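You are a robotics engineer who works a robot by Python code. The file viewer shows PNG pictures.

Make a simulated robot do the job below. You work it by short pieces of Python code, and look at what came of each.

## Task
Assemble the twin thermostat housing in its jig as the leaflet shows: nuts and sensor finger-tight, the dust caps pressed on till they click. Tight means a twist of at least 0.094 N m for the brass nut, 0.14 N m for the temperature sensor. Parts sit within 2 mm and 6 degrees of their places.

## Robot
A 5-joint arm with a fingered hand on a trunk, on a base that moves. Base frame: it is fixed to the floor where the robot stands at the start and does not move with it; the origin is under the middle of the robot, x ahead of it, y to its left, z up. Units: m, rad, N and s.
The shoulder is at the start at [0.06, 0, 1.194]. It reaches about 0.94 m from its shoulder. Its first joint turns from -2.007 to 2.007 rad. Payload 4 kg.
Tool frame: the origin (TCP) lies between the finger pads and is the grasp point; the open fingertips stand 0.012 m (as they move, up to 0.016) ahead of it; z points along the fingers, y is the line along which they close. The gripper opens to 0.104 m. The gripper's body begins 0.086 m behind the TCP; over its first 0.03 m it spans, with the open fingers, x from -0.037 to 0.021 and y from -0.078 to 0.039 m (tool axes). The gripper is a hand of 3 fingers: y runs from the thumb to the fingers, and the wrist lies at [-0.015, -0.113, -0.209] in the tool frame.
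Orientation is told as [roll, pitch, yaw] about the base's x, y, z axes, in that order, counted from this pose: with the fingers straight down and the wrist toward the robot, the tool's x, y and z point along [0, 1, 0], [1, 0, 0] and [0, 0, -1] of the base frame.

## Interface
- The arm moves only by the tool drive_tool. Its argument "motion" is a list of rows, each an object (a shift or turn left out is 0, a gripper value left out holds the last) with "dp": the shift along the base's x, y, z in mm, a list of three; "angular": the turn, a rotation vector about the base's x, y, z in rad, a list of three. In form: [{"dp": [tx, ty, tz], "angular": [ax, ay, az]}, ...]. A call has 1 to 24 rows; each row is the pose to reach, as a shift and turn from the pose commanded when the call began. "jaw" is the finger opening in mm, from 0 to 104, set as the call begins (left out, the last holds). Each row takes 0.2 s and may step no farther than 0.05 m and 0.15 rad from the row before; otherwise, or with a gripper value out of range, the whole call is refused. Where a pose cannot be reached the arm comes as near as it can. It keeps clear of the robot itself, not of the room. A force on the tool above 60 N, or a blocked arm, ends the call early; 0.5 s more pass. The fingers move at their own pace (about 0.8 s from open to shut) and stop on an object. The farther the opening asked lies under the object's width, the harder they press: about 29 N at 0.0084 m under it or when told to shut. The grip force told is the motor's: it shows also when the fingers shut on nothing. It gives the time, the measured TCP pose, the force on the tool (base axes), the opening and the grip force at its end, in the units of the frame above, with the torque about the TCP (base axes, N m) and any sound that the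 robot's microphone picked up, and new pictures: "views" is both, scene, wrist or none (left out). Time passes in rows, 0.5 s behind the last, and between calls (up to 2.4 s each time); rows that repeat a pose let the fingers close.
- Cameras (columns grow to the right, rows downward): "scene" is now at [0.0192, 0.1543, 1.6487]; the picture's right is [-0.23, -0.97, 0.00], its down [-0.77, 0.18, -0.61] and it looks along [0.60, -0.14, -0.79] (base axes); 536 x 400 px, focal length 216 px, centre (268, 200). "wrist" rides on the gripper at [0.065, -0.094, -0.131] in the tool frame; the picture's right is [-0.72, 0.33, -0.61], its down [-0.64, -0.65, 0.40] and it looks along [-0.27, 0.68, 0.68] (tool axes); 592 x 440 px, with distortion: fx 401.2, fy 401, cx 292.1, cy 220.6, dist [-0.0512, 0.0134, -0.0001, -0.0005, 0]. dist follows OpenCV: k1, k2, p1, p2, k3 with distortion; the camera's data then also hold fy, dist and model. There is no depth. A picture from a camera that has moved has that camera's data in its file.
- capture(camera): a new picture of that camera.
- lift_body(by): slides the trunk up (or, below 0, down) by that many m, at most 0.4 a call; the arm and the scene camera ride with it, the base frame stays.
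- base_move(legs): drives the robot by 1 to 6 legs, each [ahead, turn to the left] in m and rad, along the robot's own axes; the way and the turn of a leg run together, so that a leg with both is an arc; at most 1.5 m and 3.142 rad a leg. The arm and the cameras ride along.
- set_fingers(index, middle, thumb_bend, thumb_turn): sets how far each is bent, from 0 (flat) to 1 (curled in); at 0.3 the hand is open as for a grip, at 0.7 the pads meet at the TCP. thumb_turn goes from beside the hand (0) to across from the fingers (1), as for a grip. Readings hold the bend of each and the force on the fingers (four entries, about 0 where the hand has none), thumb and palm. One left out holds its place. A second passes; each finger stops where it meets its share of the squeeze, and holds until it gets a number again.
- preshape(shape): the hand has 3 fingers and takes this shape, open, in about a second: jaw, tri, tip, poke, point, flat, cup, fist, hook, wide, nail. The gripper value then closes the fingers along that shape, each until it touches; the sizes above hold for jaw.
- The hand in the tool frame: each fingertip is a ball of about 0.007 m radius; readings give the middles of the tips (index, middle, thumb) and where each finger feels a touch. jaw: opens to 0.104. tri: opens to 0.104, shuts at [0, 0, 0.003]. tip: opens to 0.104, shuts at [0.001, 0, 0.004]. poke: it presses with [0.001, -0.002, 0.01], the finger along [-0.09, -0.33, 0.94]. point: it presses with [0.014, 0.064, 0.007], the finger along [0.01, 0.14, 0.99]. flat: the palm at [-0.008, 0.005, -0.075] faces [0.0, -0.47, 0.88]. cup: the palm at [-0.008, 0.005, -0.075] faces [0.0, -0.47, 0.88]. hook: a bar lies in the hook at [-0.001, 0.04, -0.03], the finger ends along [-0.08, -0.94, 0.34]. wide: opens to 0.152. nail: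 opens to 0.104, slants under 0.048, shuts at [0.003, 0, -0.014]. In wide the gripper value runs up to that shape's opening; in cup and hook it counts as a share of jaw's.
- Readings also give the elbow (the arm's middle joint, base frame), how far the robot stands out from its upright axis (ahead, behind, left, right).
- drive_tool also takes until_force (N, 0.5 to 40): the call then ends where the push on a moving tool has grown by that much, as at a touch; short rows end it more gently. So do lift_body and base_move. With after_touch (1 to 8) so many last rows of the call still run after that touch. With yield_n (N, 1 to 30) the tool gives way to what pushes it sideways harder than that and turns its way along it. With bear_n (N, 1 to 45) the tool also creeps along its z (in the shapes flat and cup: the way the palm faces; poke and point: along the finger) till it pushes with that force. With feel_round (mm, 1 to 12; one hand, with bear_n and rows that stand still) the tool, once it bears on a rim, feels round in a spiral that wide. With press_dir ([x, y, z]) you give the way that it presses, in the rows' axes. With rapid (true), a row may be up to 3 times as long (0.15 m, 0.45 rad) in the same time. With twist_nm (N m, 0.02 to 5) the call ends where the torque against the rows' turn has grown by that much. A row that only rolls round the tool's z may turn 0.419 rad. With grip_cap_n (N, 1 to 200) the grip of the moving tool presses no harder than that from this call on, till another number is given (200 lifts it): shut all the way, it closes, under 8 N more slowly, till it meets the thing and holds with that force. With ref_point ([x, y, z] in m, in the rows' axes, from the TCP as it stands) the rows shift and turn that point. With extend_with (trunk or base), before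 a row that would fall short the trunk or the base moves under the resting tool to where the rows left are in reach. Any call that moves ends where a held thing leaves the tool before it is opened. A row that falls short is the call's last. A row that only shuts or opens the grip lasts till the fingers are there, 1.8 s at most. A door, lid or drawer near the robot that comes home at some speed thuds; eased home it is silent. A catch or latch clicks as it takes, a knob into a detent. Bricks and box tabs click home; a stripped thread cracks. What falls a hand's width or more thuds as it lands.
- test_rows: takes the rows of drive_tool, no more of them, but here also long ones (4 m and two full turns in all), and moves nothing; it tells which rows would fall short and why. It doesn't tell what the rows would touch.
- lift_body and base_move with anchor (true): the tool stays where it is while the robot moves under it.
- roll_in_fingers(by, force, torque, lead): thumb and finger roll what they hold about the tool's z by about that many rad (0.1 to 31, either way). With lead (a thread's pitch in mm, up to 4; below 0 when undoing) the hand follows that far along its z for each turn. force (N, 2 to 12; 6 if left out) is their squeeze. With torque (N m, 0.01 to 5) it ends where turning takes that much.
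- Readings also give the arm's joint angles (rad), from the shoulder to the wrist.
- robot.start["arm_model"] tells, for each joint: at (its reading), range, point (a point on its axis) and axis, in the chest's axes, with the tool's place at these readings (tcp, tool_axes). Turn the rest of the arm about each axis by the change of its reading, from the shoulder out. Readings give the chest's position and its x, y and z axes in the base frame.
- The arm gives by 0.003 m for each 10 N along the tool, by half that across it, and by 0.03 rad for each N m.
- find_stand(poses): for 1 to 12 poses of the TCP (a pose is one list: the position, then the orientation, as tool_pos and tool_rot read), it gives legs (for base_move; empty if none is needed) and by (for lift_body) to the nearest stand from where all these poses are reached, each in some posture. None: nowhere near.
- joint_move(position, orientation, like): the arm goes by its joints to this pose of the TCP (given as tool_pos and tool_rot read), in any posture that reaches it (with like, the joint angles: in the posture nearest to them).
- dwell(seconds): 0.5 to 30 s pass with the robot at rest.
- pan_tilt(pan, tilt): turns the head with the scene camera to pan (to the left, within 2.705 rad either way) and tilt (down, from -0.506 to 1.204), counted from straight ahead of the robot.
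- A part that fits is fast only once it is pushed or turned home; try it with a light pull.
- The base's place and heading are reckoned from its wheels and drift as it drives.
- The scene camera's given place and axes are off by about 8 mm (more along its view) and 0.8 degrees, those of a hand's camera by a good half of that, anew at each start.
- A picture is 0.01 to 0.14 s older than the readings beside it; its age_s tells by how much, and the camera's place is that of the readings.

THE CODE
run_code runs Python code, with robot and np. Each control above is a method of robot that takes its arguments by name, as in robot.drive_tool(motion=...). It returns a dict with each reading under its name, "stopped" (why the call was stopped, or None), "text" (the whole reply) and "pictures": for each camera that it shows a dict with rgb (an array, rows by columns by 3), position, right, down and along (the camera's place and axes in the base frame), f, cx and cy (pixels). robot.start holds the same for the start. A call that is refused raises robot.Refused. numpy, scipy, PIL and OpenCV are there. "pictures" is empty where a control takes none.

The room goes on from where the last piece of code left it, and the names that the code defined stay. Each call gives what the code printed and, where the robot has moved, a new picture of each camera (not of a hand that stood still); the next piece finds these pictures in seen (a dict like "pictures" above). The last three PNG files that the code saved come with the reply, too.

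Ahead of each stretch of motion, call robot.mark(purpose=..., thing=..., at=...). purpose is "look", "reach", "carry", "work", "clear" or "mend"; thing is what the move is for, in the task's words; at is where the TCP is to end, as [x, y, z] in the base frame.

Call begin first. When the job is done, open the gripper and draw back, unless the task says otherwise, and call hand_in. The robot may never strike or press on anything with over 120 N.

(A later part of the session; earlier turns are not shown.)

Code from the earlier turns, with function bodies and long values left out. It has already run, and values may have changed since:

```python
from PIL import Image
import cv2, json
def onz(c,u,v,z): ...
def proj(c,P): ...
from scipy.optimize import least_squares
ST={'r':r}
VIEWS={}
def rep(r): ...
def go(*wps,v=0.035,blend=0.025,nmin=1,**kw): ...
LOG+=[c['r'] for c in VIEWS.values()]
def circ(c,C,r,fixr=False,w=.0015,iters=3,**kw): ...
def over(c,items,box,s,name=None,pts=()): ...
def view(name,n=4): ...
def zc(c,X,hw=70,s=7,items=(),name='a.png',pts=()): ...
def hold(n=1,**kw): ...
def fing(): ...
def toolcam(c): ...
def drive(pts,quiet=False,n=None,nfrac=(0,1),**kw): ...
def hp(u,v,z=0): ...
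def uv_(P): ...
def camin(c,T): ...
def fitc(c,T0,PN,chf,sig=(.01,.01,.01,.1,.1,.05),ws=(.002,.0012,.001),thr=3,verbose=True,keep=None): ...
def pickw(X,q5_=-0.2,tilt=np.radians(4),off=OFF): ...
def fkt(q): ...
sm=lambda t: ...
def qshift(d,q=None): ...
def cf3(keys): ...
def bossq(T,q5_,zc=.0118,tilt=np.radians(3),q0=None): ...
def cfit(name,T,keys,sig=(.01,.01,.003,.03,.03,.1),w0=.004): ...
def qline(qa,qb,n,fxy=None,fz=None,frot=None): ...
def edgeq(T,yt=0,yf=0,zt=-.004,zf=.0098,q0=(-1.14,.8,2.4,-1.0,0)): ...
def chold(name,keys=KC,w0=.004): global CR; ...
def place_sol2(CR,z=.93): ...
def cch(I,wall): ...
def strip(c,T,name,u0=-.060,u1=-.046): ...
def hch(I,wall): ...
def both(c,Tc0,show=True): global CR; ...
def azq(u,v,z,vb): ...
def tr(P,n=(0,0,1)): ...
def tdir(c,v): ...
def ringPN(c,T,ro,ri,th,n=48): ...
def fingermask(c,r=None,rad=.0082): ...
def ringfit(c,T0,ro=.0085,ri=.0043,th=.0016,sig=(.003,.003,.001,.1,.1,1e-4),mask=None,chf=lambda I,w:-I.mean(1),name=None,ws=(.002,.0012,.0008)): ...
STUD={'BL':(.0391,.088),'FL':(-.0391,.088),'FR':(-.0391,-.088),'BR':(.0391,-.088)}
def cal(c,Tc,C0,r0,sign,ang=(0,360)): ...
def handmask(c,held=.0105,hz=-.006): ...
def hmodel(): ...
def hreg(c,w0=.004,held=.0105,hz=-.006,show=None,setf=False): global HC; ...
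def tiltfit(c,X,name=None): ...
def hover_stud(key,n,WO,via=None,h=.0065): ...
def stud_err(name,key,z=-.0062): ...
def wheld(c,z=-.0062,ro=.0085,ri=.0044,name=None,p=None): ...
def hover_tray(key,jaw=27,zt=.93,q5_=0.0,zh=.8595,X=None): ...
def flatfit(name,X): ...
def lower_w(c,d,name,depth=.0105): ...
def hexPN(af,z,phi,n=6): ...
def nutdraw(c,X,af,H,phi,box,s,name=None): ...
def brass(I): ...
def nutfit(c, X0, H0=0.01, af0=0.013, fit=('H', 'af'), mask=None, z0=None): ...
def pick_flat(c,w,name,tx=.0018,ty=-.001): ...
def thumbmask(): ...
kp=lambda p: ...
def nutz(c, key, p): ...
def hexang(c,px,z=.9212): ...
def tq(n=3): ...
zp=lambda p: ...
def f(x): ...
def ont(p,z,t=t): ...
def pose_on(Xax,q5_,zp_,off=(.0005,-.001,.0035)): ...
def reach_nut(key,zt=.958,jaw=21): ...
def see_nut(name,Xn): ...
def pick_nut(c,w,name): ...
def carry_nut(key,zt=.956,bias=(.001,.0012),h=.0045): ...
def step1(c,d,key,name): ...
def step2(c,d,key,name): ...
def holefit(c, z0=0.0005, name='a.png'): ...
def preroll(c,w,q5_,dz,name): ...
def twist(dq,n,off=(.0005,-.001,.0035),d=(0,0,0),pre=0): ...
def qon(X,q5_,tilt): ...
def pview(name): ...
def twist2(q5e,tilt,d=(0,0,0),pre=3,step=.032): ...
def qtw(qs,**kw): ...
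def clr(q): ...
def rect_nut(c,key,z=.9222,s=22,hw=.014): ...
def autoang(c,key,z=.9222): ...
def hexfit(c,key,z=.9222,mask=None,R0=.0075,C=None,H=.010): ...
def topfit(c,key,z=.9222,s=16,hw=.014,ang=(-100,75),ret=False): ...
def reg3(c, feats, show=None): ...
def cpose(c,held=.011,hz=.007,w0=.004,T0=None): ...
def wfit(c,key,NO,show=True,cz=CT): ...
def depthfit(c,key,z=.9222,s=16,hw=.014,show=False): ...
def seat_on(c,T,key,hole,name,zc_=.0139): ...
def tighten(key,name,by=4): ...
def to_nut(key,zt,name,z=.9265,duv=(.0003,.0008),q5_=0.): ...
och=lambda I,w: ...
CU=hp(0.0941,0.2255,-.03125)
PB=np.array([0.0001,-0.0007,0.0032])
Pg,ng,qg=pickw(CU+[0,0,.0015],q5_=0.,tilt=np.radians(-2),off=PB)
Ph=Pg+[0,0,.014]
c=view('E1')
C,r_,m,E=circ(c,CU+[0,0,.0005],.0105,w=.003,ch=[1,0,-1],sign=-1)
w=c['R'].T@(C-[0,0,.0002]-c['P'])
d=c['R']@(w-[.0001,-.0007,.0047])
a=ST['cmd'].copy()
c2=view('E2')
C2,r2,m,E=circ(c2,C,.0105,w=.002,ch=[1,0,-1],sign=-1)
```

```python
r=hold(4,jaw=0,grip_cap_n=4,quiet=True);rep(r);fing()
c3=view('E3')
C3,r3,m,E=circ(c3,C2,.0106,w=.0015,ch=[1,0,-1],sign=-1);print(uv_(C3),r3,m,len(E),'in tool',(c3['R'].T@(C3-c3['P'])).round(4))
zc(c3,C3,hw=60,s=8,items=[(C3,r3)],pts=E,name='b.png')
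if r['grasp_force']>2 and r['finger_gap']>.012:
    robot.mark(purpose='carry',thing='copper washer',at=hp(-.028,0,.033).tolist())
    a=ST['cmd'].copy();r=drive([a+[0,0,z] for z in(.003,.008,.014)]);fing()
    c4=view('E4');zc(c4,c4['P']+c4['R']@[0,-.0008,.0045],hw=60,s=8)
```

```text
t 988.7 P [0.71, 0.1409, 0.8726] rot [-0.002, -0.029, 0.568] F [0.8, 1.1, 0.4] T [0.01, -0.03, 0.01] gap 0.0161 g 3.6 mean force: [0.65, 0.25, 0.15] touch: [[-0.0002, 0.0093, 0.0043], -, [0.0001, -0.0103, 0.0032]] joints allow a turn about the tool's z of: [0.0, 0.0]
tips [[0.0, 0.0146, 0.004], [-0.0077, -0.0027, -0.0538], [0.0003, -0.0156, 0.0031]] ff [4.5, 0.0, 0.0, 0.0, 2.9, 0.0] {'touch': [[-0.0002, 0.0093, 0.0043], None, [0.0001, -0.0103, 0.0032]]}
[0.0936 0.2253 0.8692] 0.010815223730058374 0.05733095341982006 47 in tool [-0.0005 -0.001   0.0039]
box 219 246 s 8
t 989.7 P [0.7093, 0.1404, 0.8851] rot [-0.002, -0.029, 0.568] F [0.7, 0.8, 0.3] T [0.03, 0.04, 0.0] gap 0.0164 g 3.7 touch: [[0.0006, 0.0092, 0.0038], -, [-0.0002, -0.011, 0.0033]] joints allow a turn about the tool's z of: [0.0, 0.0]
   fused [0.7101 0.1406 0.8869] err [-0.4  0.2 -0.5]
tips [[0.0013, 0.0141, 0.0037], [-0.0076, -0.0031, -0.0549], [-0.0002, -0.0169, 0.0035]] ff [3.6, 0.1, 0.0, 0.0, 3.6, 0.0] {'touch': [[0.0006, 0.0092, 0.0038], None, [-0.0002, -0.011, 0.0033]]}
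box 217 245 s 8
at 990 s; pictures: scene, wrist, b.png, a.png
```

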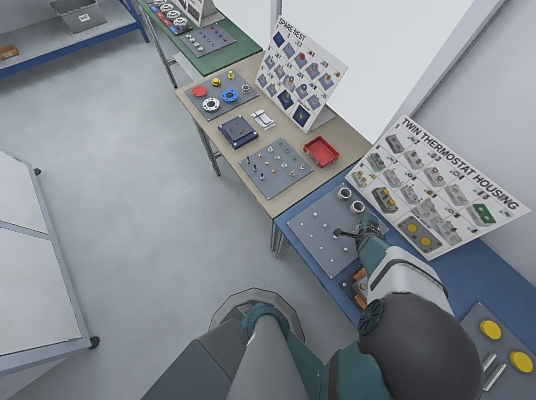

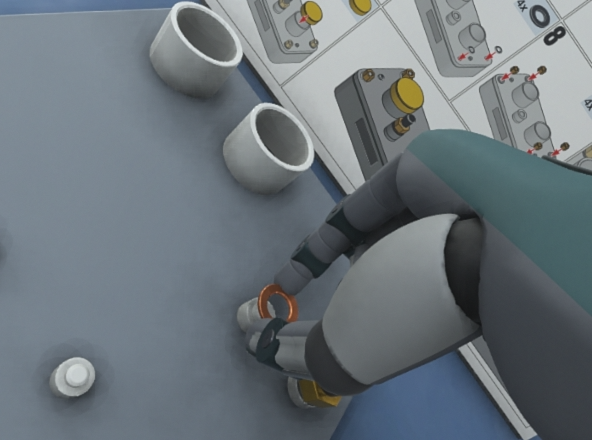

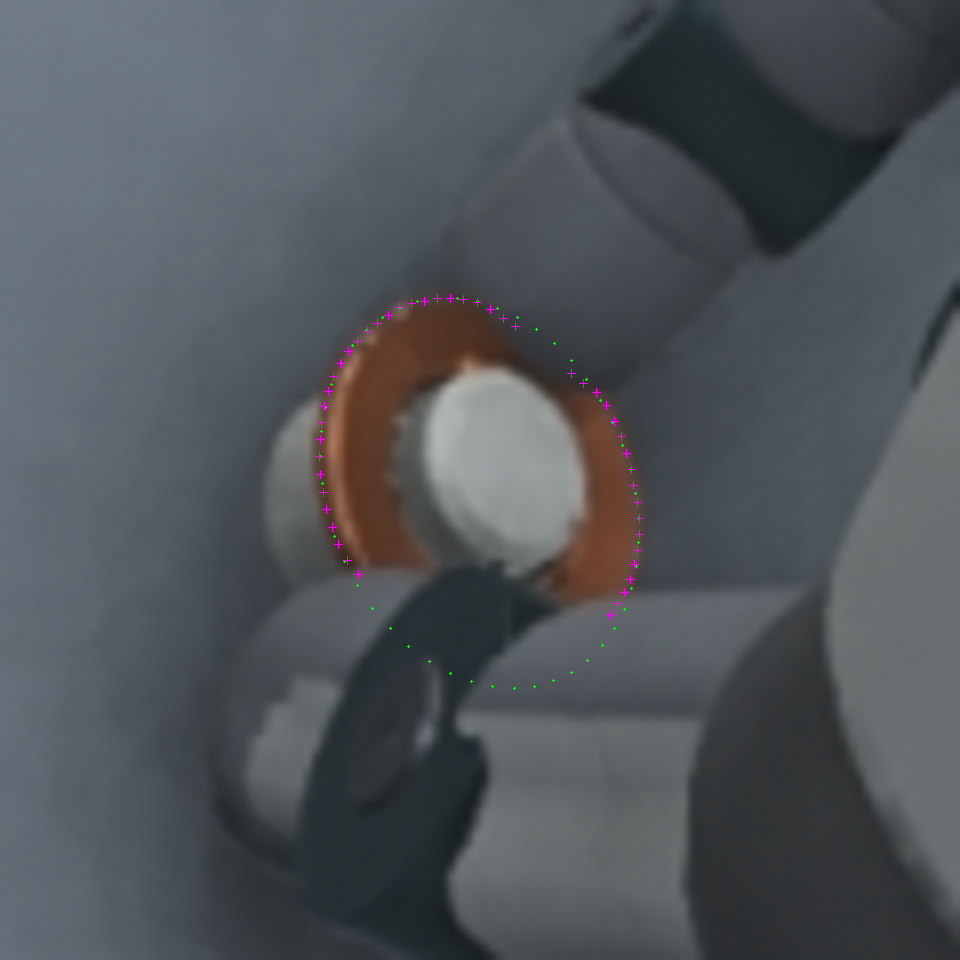

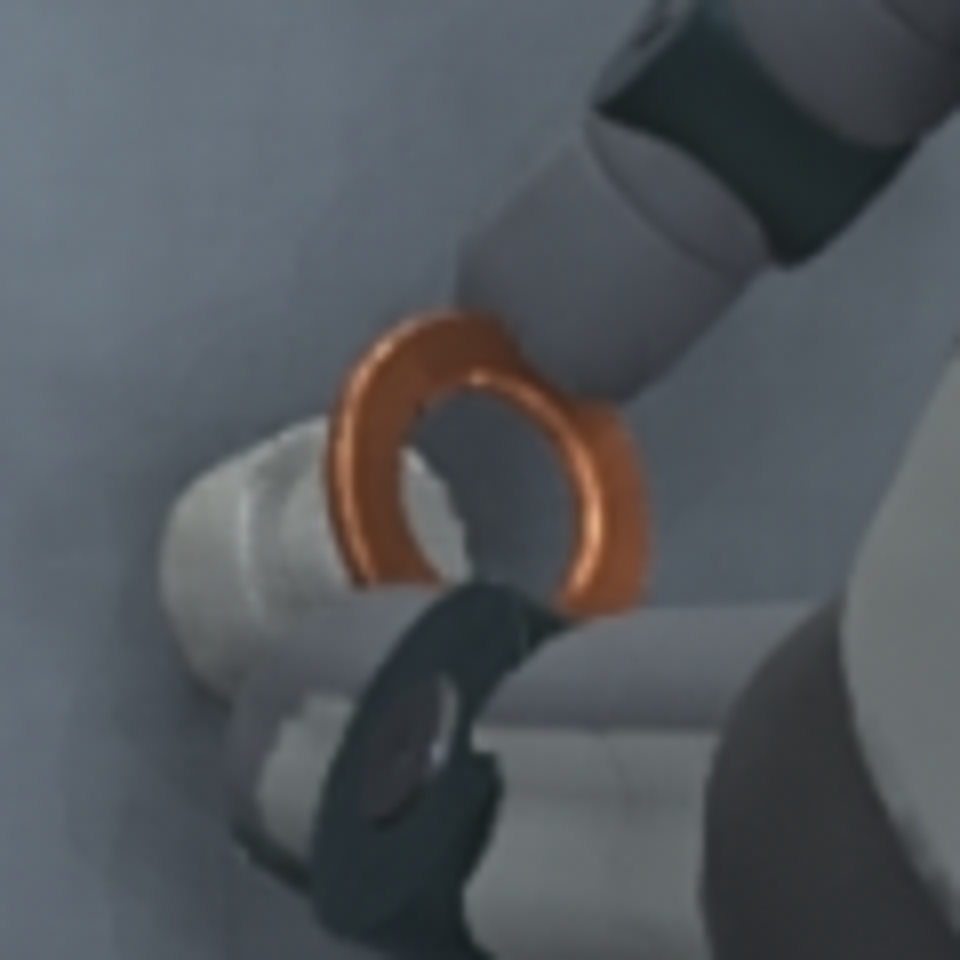

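```python
def cuheld(c,z=.0043,name=None):
    t=toolcam(c);m=fingermask(c,rad=.0068);keep=lambda p:not m[int(round(p[1])),int(round(p[0]))]
    T=(np.array([-.0003,-.001,z]),np.diag([1,-1,-1.]))
    for ws in((.0015,.001),(.001,.0008)):
        PN=ringPN(t,T,.0105,.0062,.0015);T,E=fitc(t,T,PN,och,sig=(.003,.003,.0001,.15,.15,1e-4),ws=ws,thr=3,keep=keep,verbose=False)
    print('held',T[0].round(4),T[1][:,2].round(3),len(E),'world normal',(c['R']@T[1][:,2]).round(3))
    if name:
        u,v=proj(t,T[0])[0];x0,y0=int(u-55),int(v-50);a=over(c,[],(x0,y0,x0+100,y0+100),9,pts=E)
        for p in (proj(camin(t,T),PN[0])-[x0,y0]+.5)*9: cv2.circle(a,(int(p[0]),int(p[1])),2,(0,255,0),-1)
        Image.fromarray(a).save(name)
    return T[0]
wh=cuheld(c4)
BOSS=np.array([-.0278,.0001,.0172])
Xb=hp(BOSS[0],BOSS[1]+.0005,.0272)
Pp,np_,qp=pickw(Xb+[0,0,.0026],q5_=0.,tilt=np.radians(-2),off=wh);print(Pp,qp)
Ph=Pp+[0,0,.007]
r=go(np.r_[ST['cmd'][:2]*.9+Ph[:2]*.1,.968],np.r_[Ph[:2],.968],Ph,v=.028,blend=.025,n=np_,nfrac=(.2,.75));fing()
c=view('E5');wh=cuheld(c,name='a.png');T,E=cpose(c,held=.012,hz=.004)
Xb=T[0]+T[1]@BOSS;print('boss in tool',(c['R'].T@(Xb-c['P'])).round(4),uv_(Xb))
zc(c,Xb,hw=70,s=7,items=[(Xb,.0114),(Xb,.0062)],name='b.png',pts=E);None
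```

```text
held [-0.0003 -0.001   0.0043] [-0.019  0.014 -1.   ] 65 world normal [-0.006 -0.024  1.   ]
[ 0.6525 -0.1084  0.9342] [-1.2512  0.5194  2.3553 -0.4139  0.    ]
t 993.0 P [0.6529, -0.1077, 0.9401] rot [-0.005, -0.03, 0.169] F [0.0, -0.7, -0.8] T [-0.02, 0.01, 0.0] gap 0.0165 g 3.6 touch: [[0.0002, 0.0095, 0.0043], -, [0.0011, -0.011, 0.004]] joints allow a turn about the tool's z of: [0.0, 0.0]
   fused [ 0.6533 -0.1077  0.9409] err [ 0.8  0.7 -0.2]
tips [[0.0013, 0.0141, 0.0037], [-0.0076, -0.0031, -0.0549], [0.0005, -0.0167, 0.0034]] ff [3.6, 0.0, 0.1, 0.0, 3.6, 0.0] {'touch': [[0.0002, 0.0095, 0.0043], None, [0.0011, -0.011, 0.004]]}
held [-0.0002 -0.0012  0.0044] [-0.021 -0.019 -1.   ] 64 world normal [-0.046 -0.025  0.999]
fitc [0.29 1.06 1.44] [-0.03 -0.15 -0.29] 159 med px 0.147
{'BL': array([0.0401, 0.0887, 0.911 ]), 'FL': array([-0.0381,  0.0891,  0.9108]), 'FR': array([-0.039 , -0.0869,  0.9111]), 'BR': array([ 0.0392, -0.0873,  0.9112])}
boss in tool [ 0.0001 -0.0013  0.0127] [-0.0273  0.0012  0.9282]
box 196 241 s 7
at 993 s; pictures: scene, wrist, a.png, b.png
```

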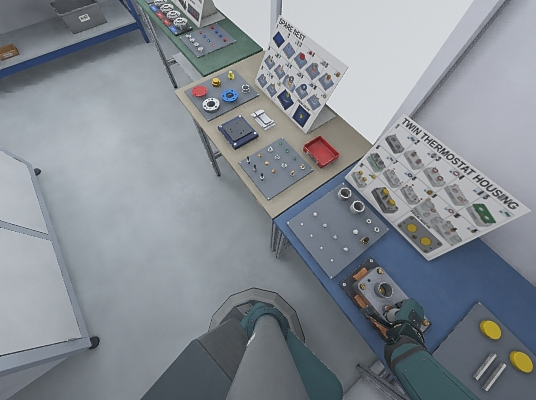

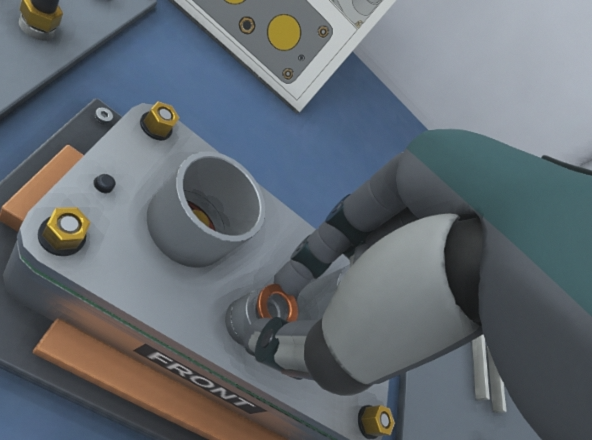

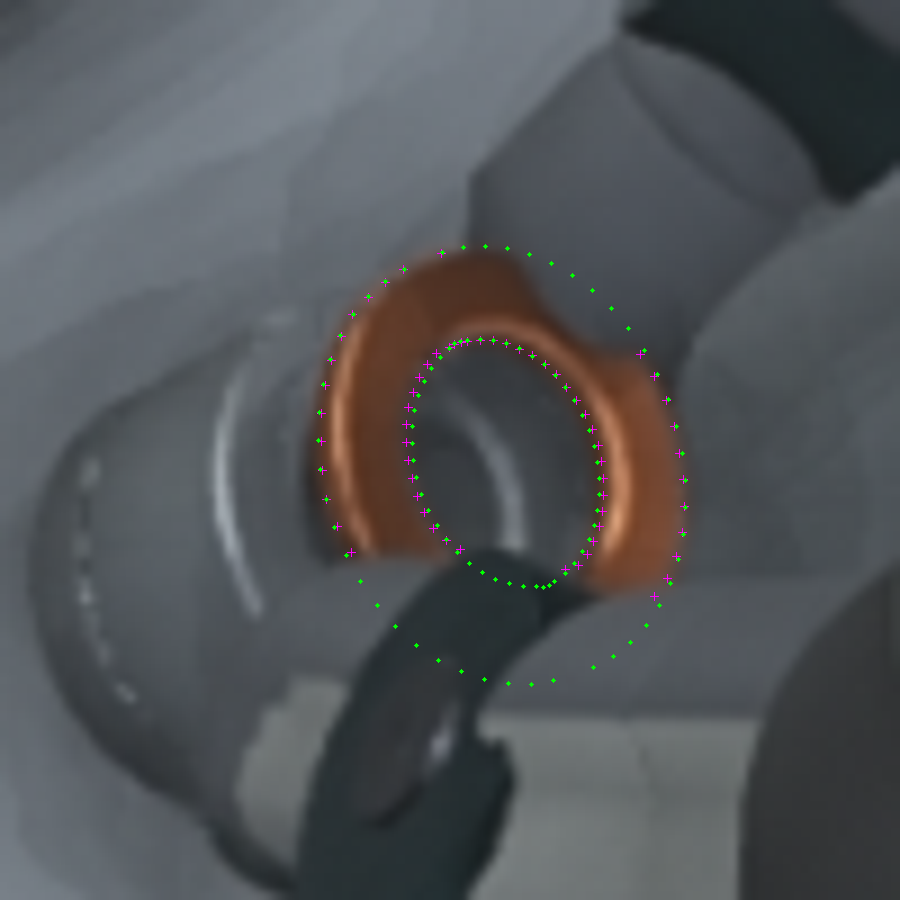

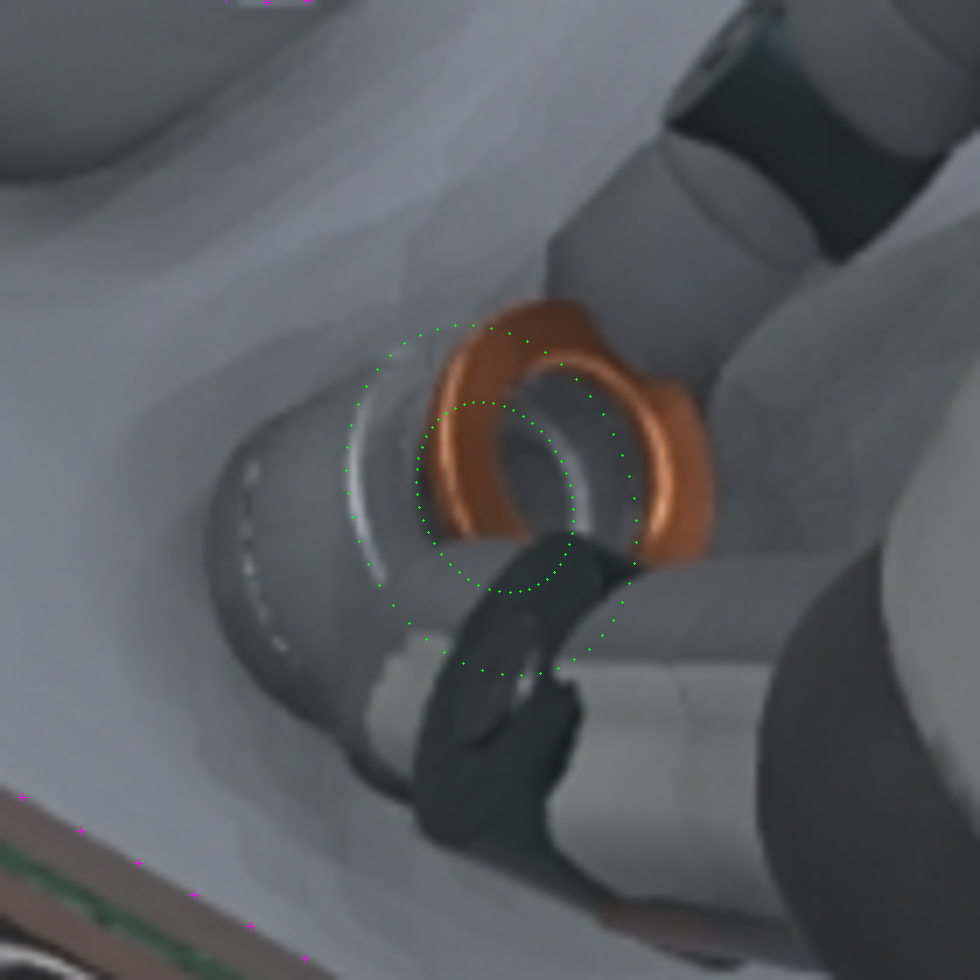

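```python
Xw=c['P']+c['R']@wh;d=Xb-Xw;print(d)
a=ST['cmd']+[d[0],d[1],0]
r=drive([a+[0,0,-.002],a+[0,0,-.004],a+[0,0,-.005]]);fing()
c=view('E6',6);wh=cuheld(c,name='a.png');T,E=cpose(c,held=.012,hz=.004)
Xb=T[0]+T[1]@BOSS;print('boss in tool',(c['R'].T@(Xb-c['P'])).round(4),uv_(Xb),'d',(Xb-c['P']-c['R']@wh).round(4))
g=dict(c);g['rgb']=255*np.clip(c['rgb']/180,0,1)**.8
zc(g,Xb,hw=45,s=11,items=[(Xb,.0114),(Xb,.0062)],name='b.png');None
```

```text
[ 0.0001  0.0003 -0.0083]
t 993.9 P [0.6535, -0.1067, 0.936] rot [-0.005, -0.032, 0.169] F [0.2, 0.5, 2.3] T [0.01, -0.02, 0.0] gap 0.0163 g 3.8 touch: [[0.0011, 0.0087, 0.0051], -, [0.0009, -0.011, 0.003]] joints allow a turn about the tool's z of: [0.0, 0.0]
   fused [ 0.6536 -0.1073  0.9363] err [1.  0.9 0.1]
tips [[0.0012, 0.0122, 0.0029], [-0.0076, -0.0031, -0.0549], [0.0009, -0.0145, 0.0017]] ff [4.0, 0.0, 0.1, 0.0, 2.3, 0.2] {'touch': [[0.0011, 0.0087, 0.0051], None, [0.0009, -0.011, 0.003]]}
held [ 0.     -0.0011  0.0043] [-0.037 -0.001 -0.999] 52 world normal [-0.026 -0.038  0.999]
fitc [0.69 0.85 0.87] [ 0.02 -0.13 -0.31] 156 med px 0.155
{'BL': array([0.0405, 0.0884, 0.9105]), 'FL': array([-0.0377,  0.0889,  0.9103]), 'FR': array([-0.0387, -0.0871,  0.9104]), 'BR': array([ 0.0395, -0.0876,  0.9106])}
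boss in tool [-0.0004 -0.0016  0.0089] [-0.0269  0.0009  0.9276] d [-0.0003 -0.0006 -0.0046]
box 226 265 s 11
at 994 s; pictures: scene, wrist, a.png, b.png
```

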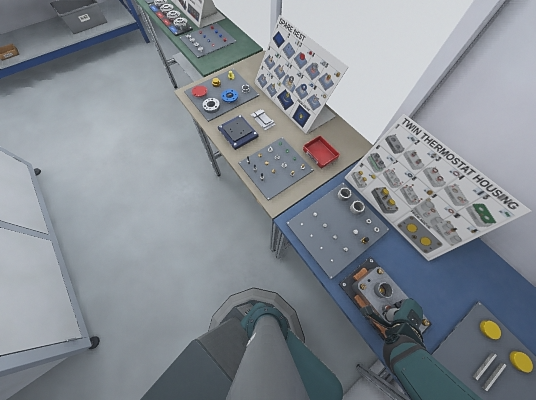

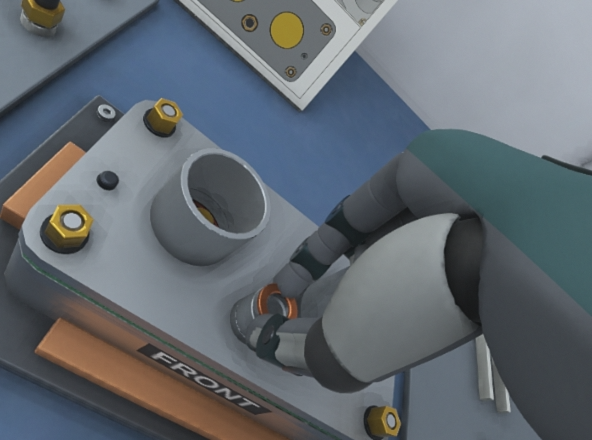

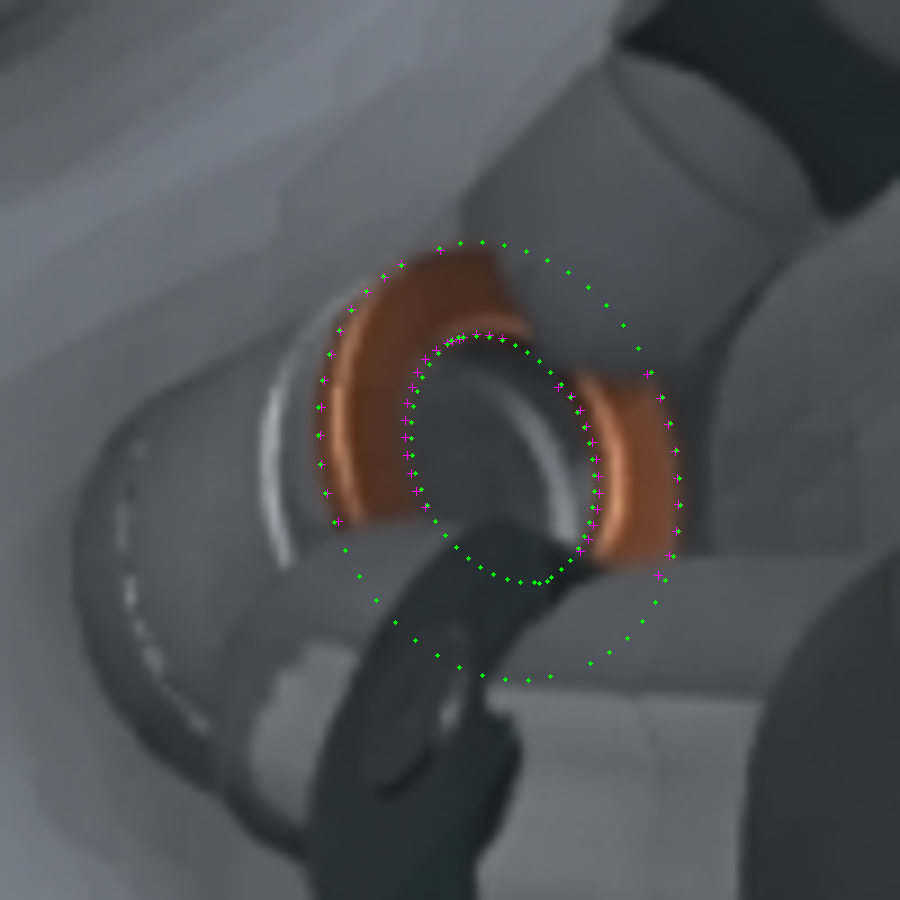

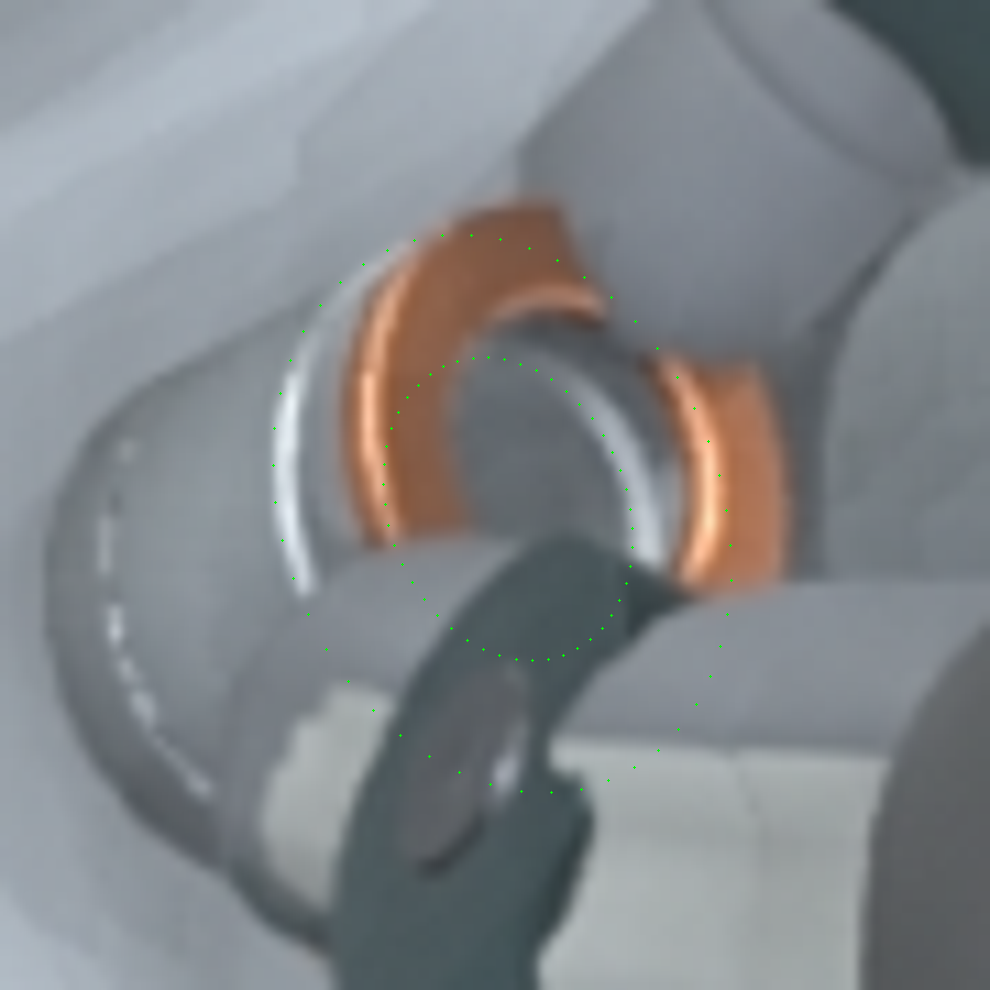

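```python
ims=[]
for nm in ['E4','E5','E6']:
    g=dict(VIEWS[nm]);g['rgb']=255*np.clip(g['rgb']/180,0,1)**.7
    ims.append(over(g,[],(230,230,340,380),5.5))
Image.fromarray(np.hstack(ims)).save('a.png')
for nm in ['E4','E5','E6']:
    c_=VIEWS[nm];t=toolcam(c_);m=fingermask(c_,rad=.0075);keep=lambda p:not m[int(round(p[1])),int(round(p[0]))]
    T_=(np.array([-.0003,-.001,.0043]),np.diag([1,-1,-1.]))
    for ws in((.0015,.001),(.001,.0008)):
        PN=ringPN(t,T_,.0105,.00635,.0015,n=96);T_,E=fitc(t,T_,PN,och,sig=(.003,.003,.004,.15,.15,1e-4),ws=ws,thr=3,keep=keep,verbose=False)
    print(nm,T_[0].round(4),T_[1][:,2].round(3),len(E),c_['r']['bend'],c_['r']['fingertips'])
```

```text
E4 [-0.0029  0.0029  0.0101] [ 0.061  0.    -0.998] 135 [0.64, 0.98, 0.63, 1.0] [[0.0013, 0.0141, 0.0037], [-0.0076, -0.0031, -0.0549], [-0.0002, -0.0169, 0.0035]]
E5 [-0.0027  0.0027  0.01  ] [ 0.055 -0.018 -0.998] 132 [0.64, 0.98, 0.63, 1.0] [[0.0013, 0.0141, 0.0037], [-0.0076, -0.0031, -0.0549], [0.0005, -0.0167, 0.0034]]
E6 [-0.0032  0.004   0.0116] [ 0.064  0.004 -0.998] 98 [0.66, 0.98, 0.63, 1.0] [[0.0012, 0.0122, 0.0029], [-0.0076, -0.0031, -0.0549], [0.0009, -0.0145, 0.0017]]
at 994 s; pictures: a.png
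```

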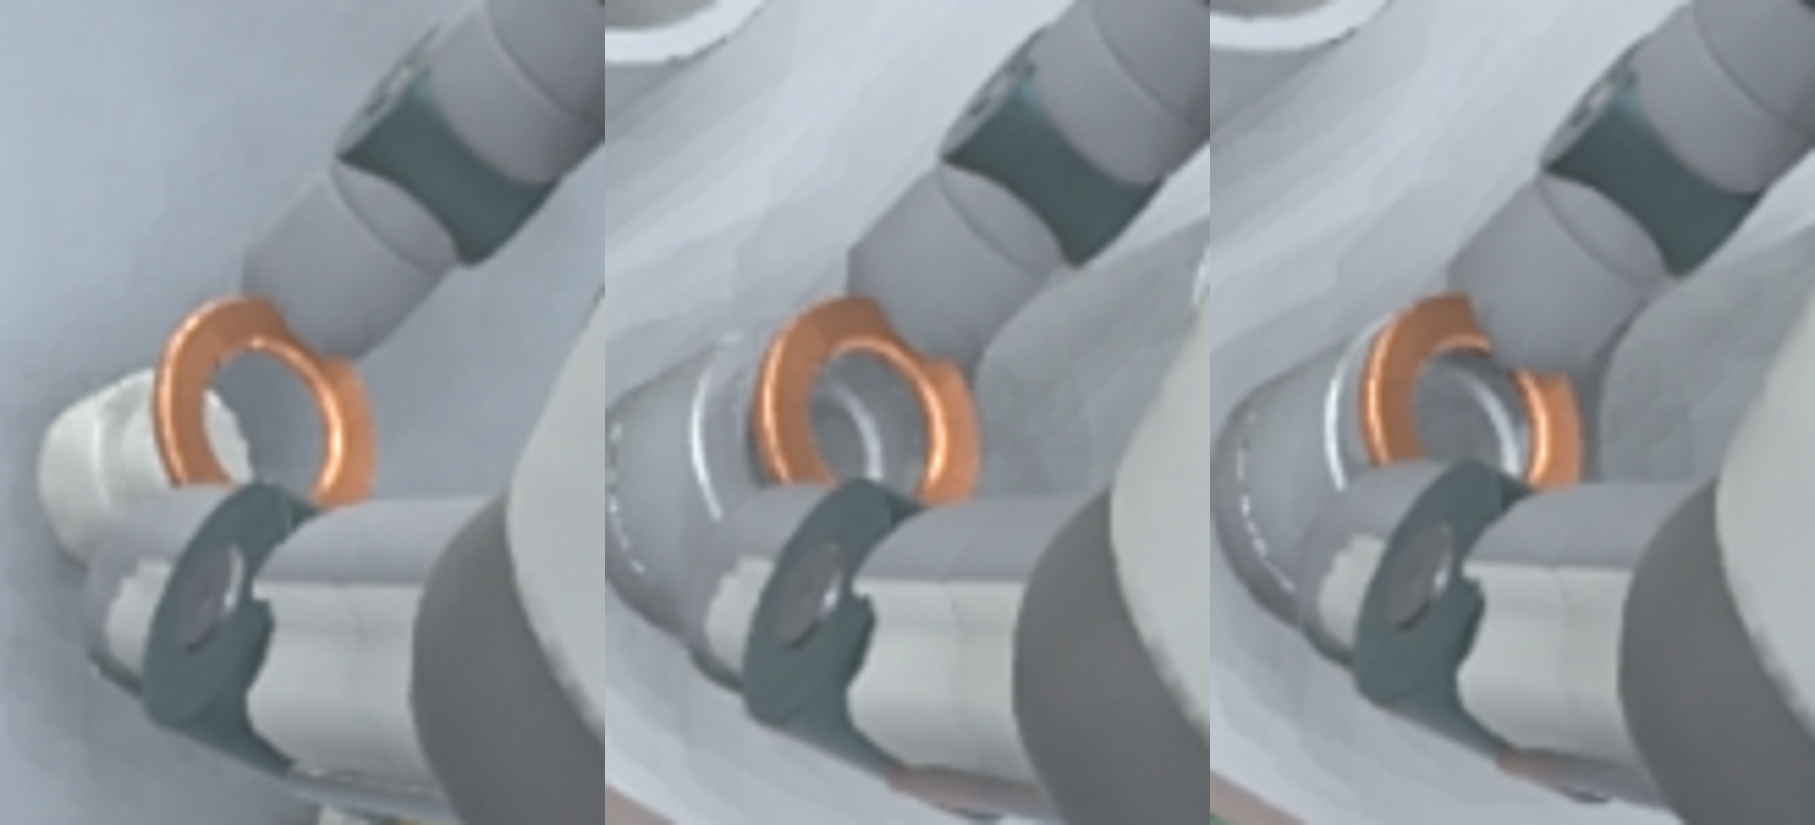

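```python
r=drive([ST['cmd']+[-.0004,-.0007,0]],quiet=True);rep(r);fing()
c=view('E7',6);wh=cuheld(c);T,E=cpose(c,held=.012,hz=.004)
Xb=T[0]+T[1]@BOSS;d=Xb-c['P']-c['R']@wh;print('boss in tool',(c['R'].T@(Xb-c['P'])).round(4),uv_(Xb),'d',d.round(4))
def cuon(c,T,name='a.png'):
    Xb=T[0]+T[1]@BOSS;m=fingermask(c,rad=.0075);keep=lambda p:not m[int(round(p[1])),int(round(p[0]))]
    W=(Xb+[0,0,.00075],T[1])
    for ws in((.003,.002),(.0012,.0008)):
        PN=ringPN(c,W,.0104,.00635,.0015);W,E=fitc(c,W,PN,och,sig=(.003,.003,.00005,.002,.002,1e-4),ws=ws,thr=3,keep=keep,verbose=False)
    print('washer - boss (cover axes, mm)',(T[1].T@(W[0]-Xb)*1000).round(2),len(E))
    g=dict(c);g['rgb']=255*np.clip(c['rgb']/180,0,1)**.8
    zc(g,Xb,hw=45,s=11,items=[(Xb,.0114),(Xb,.0062)],name=name,pts=E);return W[0]
if np.linalg.norm(d[:2])<.0007:
    robot.mark(purpose='clear',thing='copper washer',at=(ST['cmd']+[0,0,.03]).tolist())
    r=hold(2,jaw=29,quiet=True);rep(r);fing()
    c=view('E8',6);T,E=cpose(c,held=.012,hz=.004);Wc=cuon(c,T)
```

```text
t 994.4 P [0.6533, -0.1064, 0.9367] rot [-0.005, -0.032, 0.169] F [1.1, 1.0, 2.3] T [0.02, 0.01, -0.03] gap 0.0163 g 4.1 touch: [[0.0001, 0.0099, 0.0062], -, [0.0012, -0.0116, 0.002]] joints allow a turn about the tool's z of: [0.0, 0.0]
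tips [[0.0014, 0.0111, 0.0038], [-0.0076, -0.0031, -0.0549], [0.0009, -0.0132, 0.0023]] ff [3.6, 0.0, 0.0, 0.1, 1.4, 0.0] {'touch': [[0.0001, 0.0099, 0.0062], None, [0.0012, -0.0116, 0.002]]}
held [ 0.0002 -0.0011  0.0043] [-0.043  0.036 -0.998] 42 world normal [ 0.011 -0.036  0.999]
fitc [-0.2   1.21  1.1 ] [-0.   -0.08 -0.3 ] 156 med px 0.145
{'BL': array([0.0397, 0.089 , 0.9107]), 'FL': array([-0.0385,  0.0894,  0.9106]), 'FR': array([-0.0394, -0.0866,  0.9107]), 'BR': array([ 0.0388, -0.087 ,  0.9108])}
boss in tool [-0.0003 -0.0013  0.0091] [-0.0277  0.0015  0.9279] d [ 0.0001 -0.0005 -0.0047]
t 995.8 P [0.6524, -0.107, 0.9345] rot [-0.005, -0.03, 0.17] F [0.0, -1.6, 1.3] T [0.0, 0.03, -0.01] gap 0.0297 g 0.1 mean force: [0.17, 0.0, 1.82] joints allow a turn about the tool's z of: [0.0, 0.0]
tips [[0.0005, 0.0202, 0.0027], [-0.009, -0.0039, -0.0466], [0.0, -0.0219, 0.0027]] ff [0.1, 0.0, 0.0, 0.1, 0.0, 0.1] {}
fitc [0.36 1.24 0.9 ] [-0.02 -0.16 -0.26] 155 med px 0.135
{'BL': array([0.0402, 0.0889, 0.9105]), 'FL': array([-0.038 ,  0.0893,  0.9103]), 'FR': array([-0.0388, -0.0867,  0.9105]), 'BR': array([ 0.0394, -0.0871,  0.9107])}
washer - boss (cover axes, mm) [-0.63  1.3   0.77] 92
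box 228 262 s 11
at 996 s; pictures: scene, wrist, a.png
```

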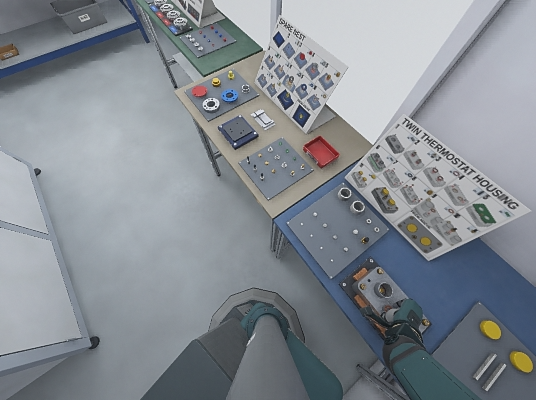

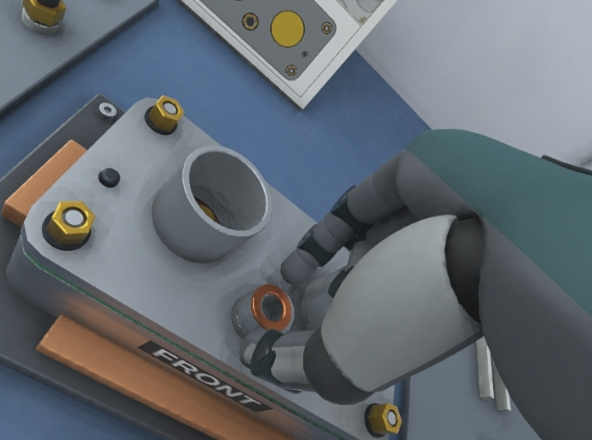

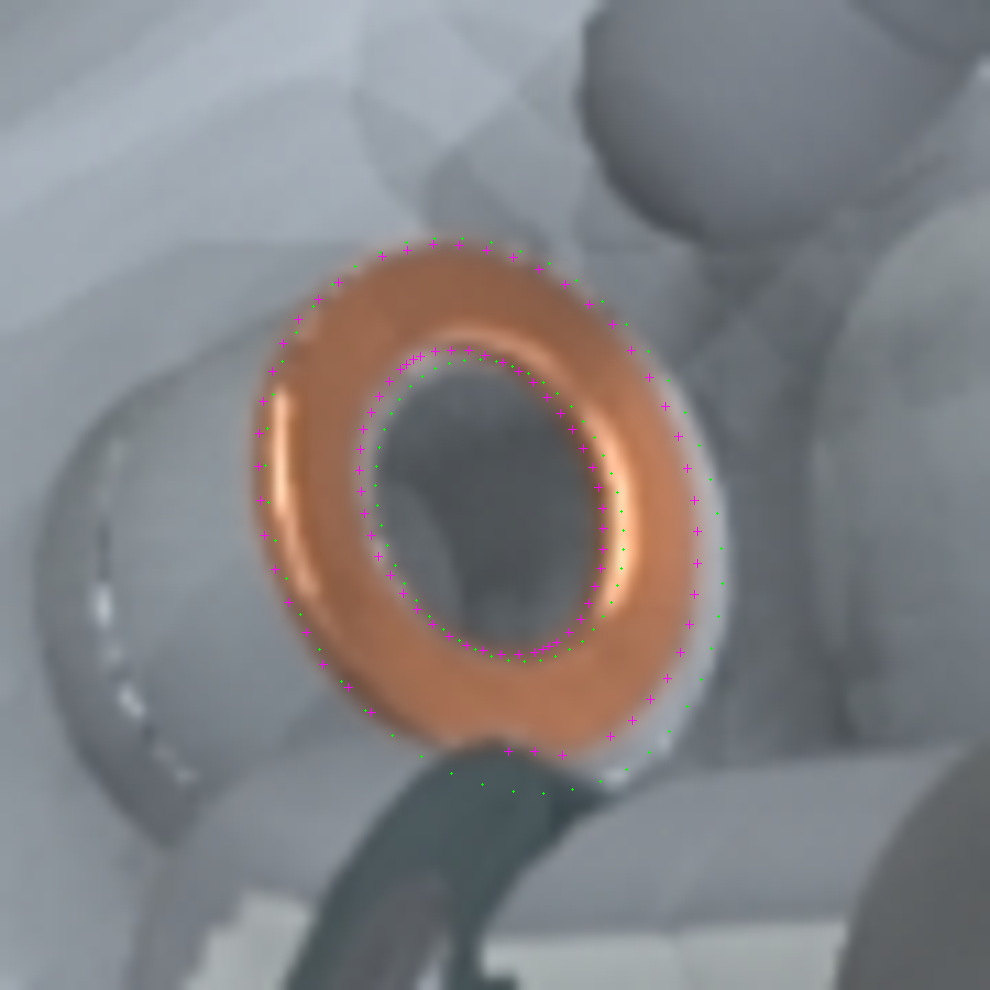

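```python
S0=hp(.096,.183,-.022)
ims=[];BX={}
for nm in ['C1b','C72','C18','C71','C68','E5','C','B2','A9']:
    c_=VIEWS[nm];u,v=proj(c_,S0)[0];x0=int(np.clip(u-40,0,512));y0=int(np.clip(v-40,0,360));BX[nm]=(x0,y0)
    g=dict(c_);g['rgb']=255*np.clip(g['rgb']/200,0,1)**.7
    ims.append(over(g,[],(x0,y0,x0+80,y0+80),7))
print(BX)
Image.fromarray(np.vstack([np.hstack(ims[:3]),np.hstack(ims[3:6]),np.hstack(ims[6:])])).save('a.png')
```

```text
{'C1b': (232, 290), 'C72': (117, 95), 'C18': (138, 57), 'C71': (118, 101), 'C68': (191, 51), 'E5': (4, 0), 'C': (273, 203), 'B2': (384, 123), 'A9': (224, 140)}
at 996 s; pictures: a.png
```

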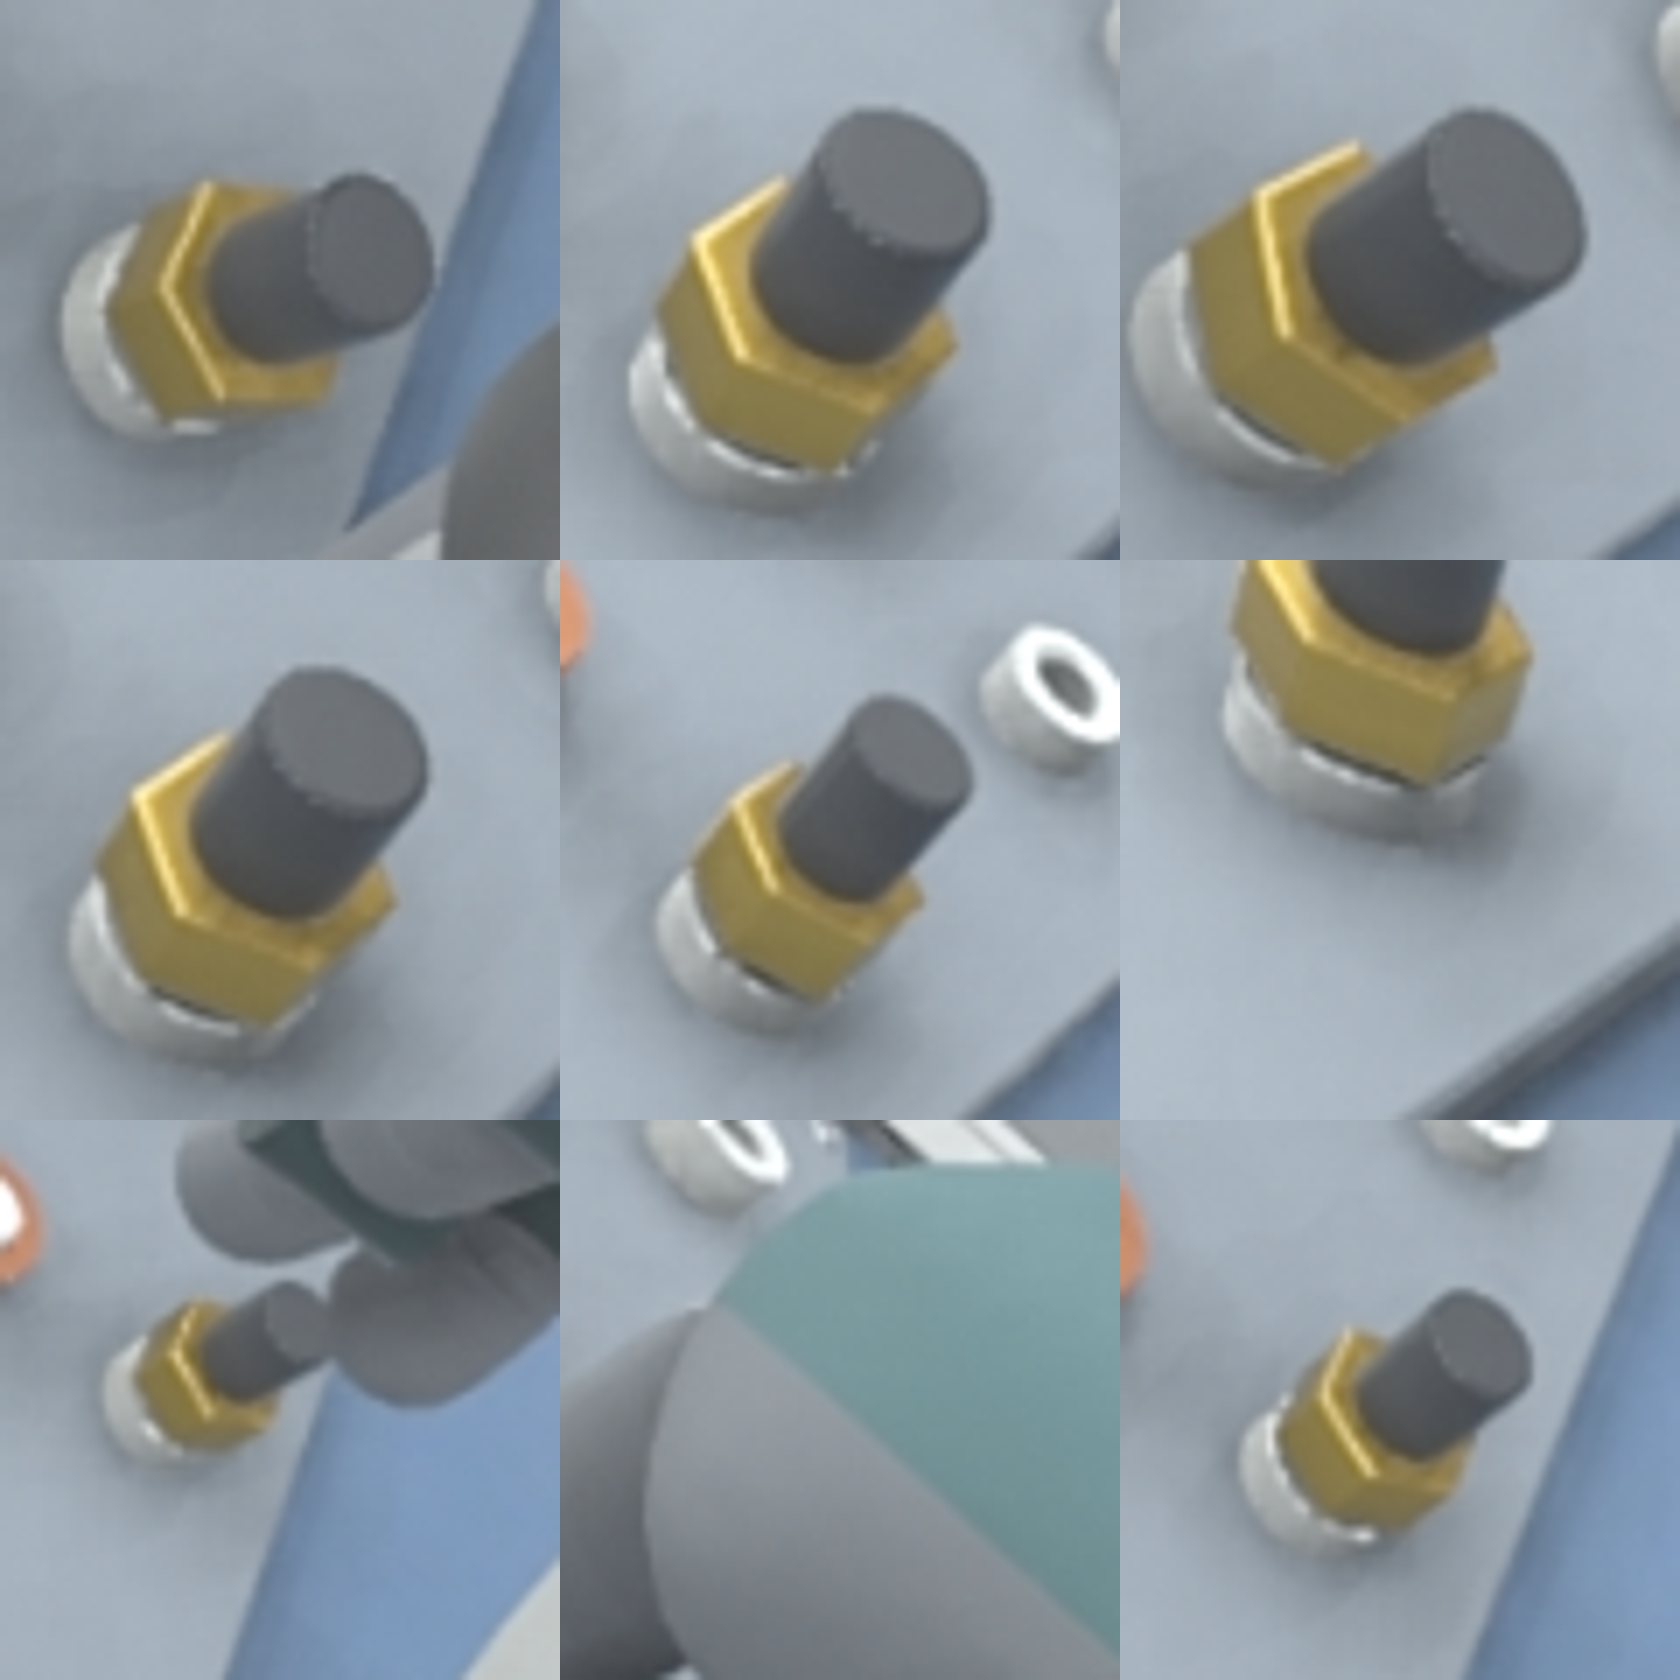

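```python
def px(nm,p): return np.array(BX[nm])+np.array(p,float)/7-.5
OBS={'C72':dict(top=[(221,177),(135,237),(183,360),(312,410),(397,345)],bot=[(97,312),(143,427),(271,477)],cen=(343,180),base=[(70,385),(90,450),(140,492),(210,515),(270,500)]),
 'C1b':dict(top=[(208,182),(163,288),(218,400),(322,405)],bot=[(108,310),(163,418)],cen=(370,255),base=[(78,260),(61,325),(85,400),(140,440)]),
 'C18':dict(top=[(238,143),(137,193),(161,336),(282,420),(377,367)],bot=[(68,248),(93,385),(218,470)],cen=(387,197),base=[(20,290),(8,345),(35,425),(100,478),(160,487)])}
def fs(x):
    zt,zb,zc_,af,ph,rb=x[:6];out=[]
    for i,(nm,o) in enumerate(OBS.items()):
        c_=VIEWS[nm];xy=x[6+2*i:8+2*i]
        V=np.array([[np.cos(ph+k*np.pi/3),np.sin(ph+k*np.pi/3)] for k in range(6)])*af/np.sqrt(3)+xy
        for key,z in(('top',zt),('bot',zb)):
            U=proj(c_,np.c_[V,np.full(6,z)])
            for p in o[key]:
                d=U-px(nm,p);out+=list(d[np.argmin(np.linalg.norm(d,axis=1))])
        out+=list(proj(c_,np.r_[xy,zc_])[0]-px(nm,o['cen']))
        for p in o['base']: out.append((np.linalg.norm(onz(c_,*px(nm,p),.858)[:2]-xy)-rb)*1700)
    return np.array(out)
best=min((least_squares(fs,[.875,.867,.890,.019,ph,.0105]+list(S0[:2])*3,x_scale=[.001]*4+[.1]+[.001]*7) for ph in(0,.35,.7)),key=lambda s:s.cost)
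x=best.x;print(x[:6].round(4),'corner deg',np.degrees(x[4])%60,np.abs(best.fun).max(),[uv_(np.r_[x[6+2*i:8+2*i],0]) for i in range(3)])
C,r_,m,E=circ(VIEWS['C72'],np.r_[x[6:8],x[2]],.0065,sign=1);print(uv_(C),r_,m,len(E))
Ps,ns,qs=pickw(np.r_[x[6:8],.871],q5_=0.,tilt=0.,off=PB);print(Ps,qs,np.degrees(np.arctan2(fkt(qs)[1][1,1],fkt(qs)[1][0,1])))
```

```text
[0.8768 0.8672 0.8924 0.0187 0.2757 0.0096] corner deg 15.797426103941541 0.8895144267397086 [array([0.0954, 0.1834, 0.    ]), array([0.0949, 0.1843, 0.    ]), array([0.0953, 0.1841, 0.    ])]
[0.0953 0.1833 0.8924] 0.006934272820122347 0.09023549719369087 53
[0.723  0.1002 0.8742] [-1.5869  0.8799  1.7929 -0.177   0.    ] 28.47895373336472
at 996 s; pictures: none, as the robot has not moved
```

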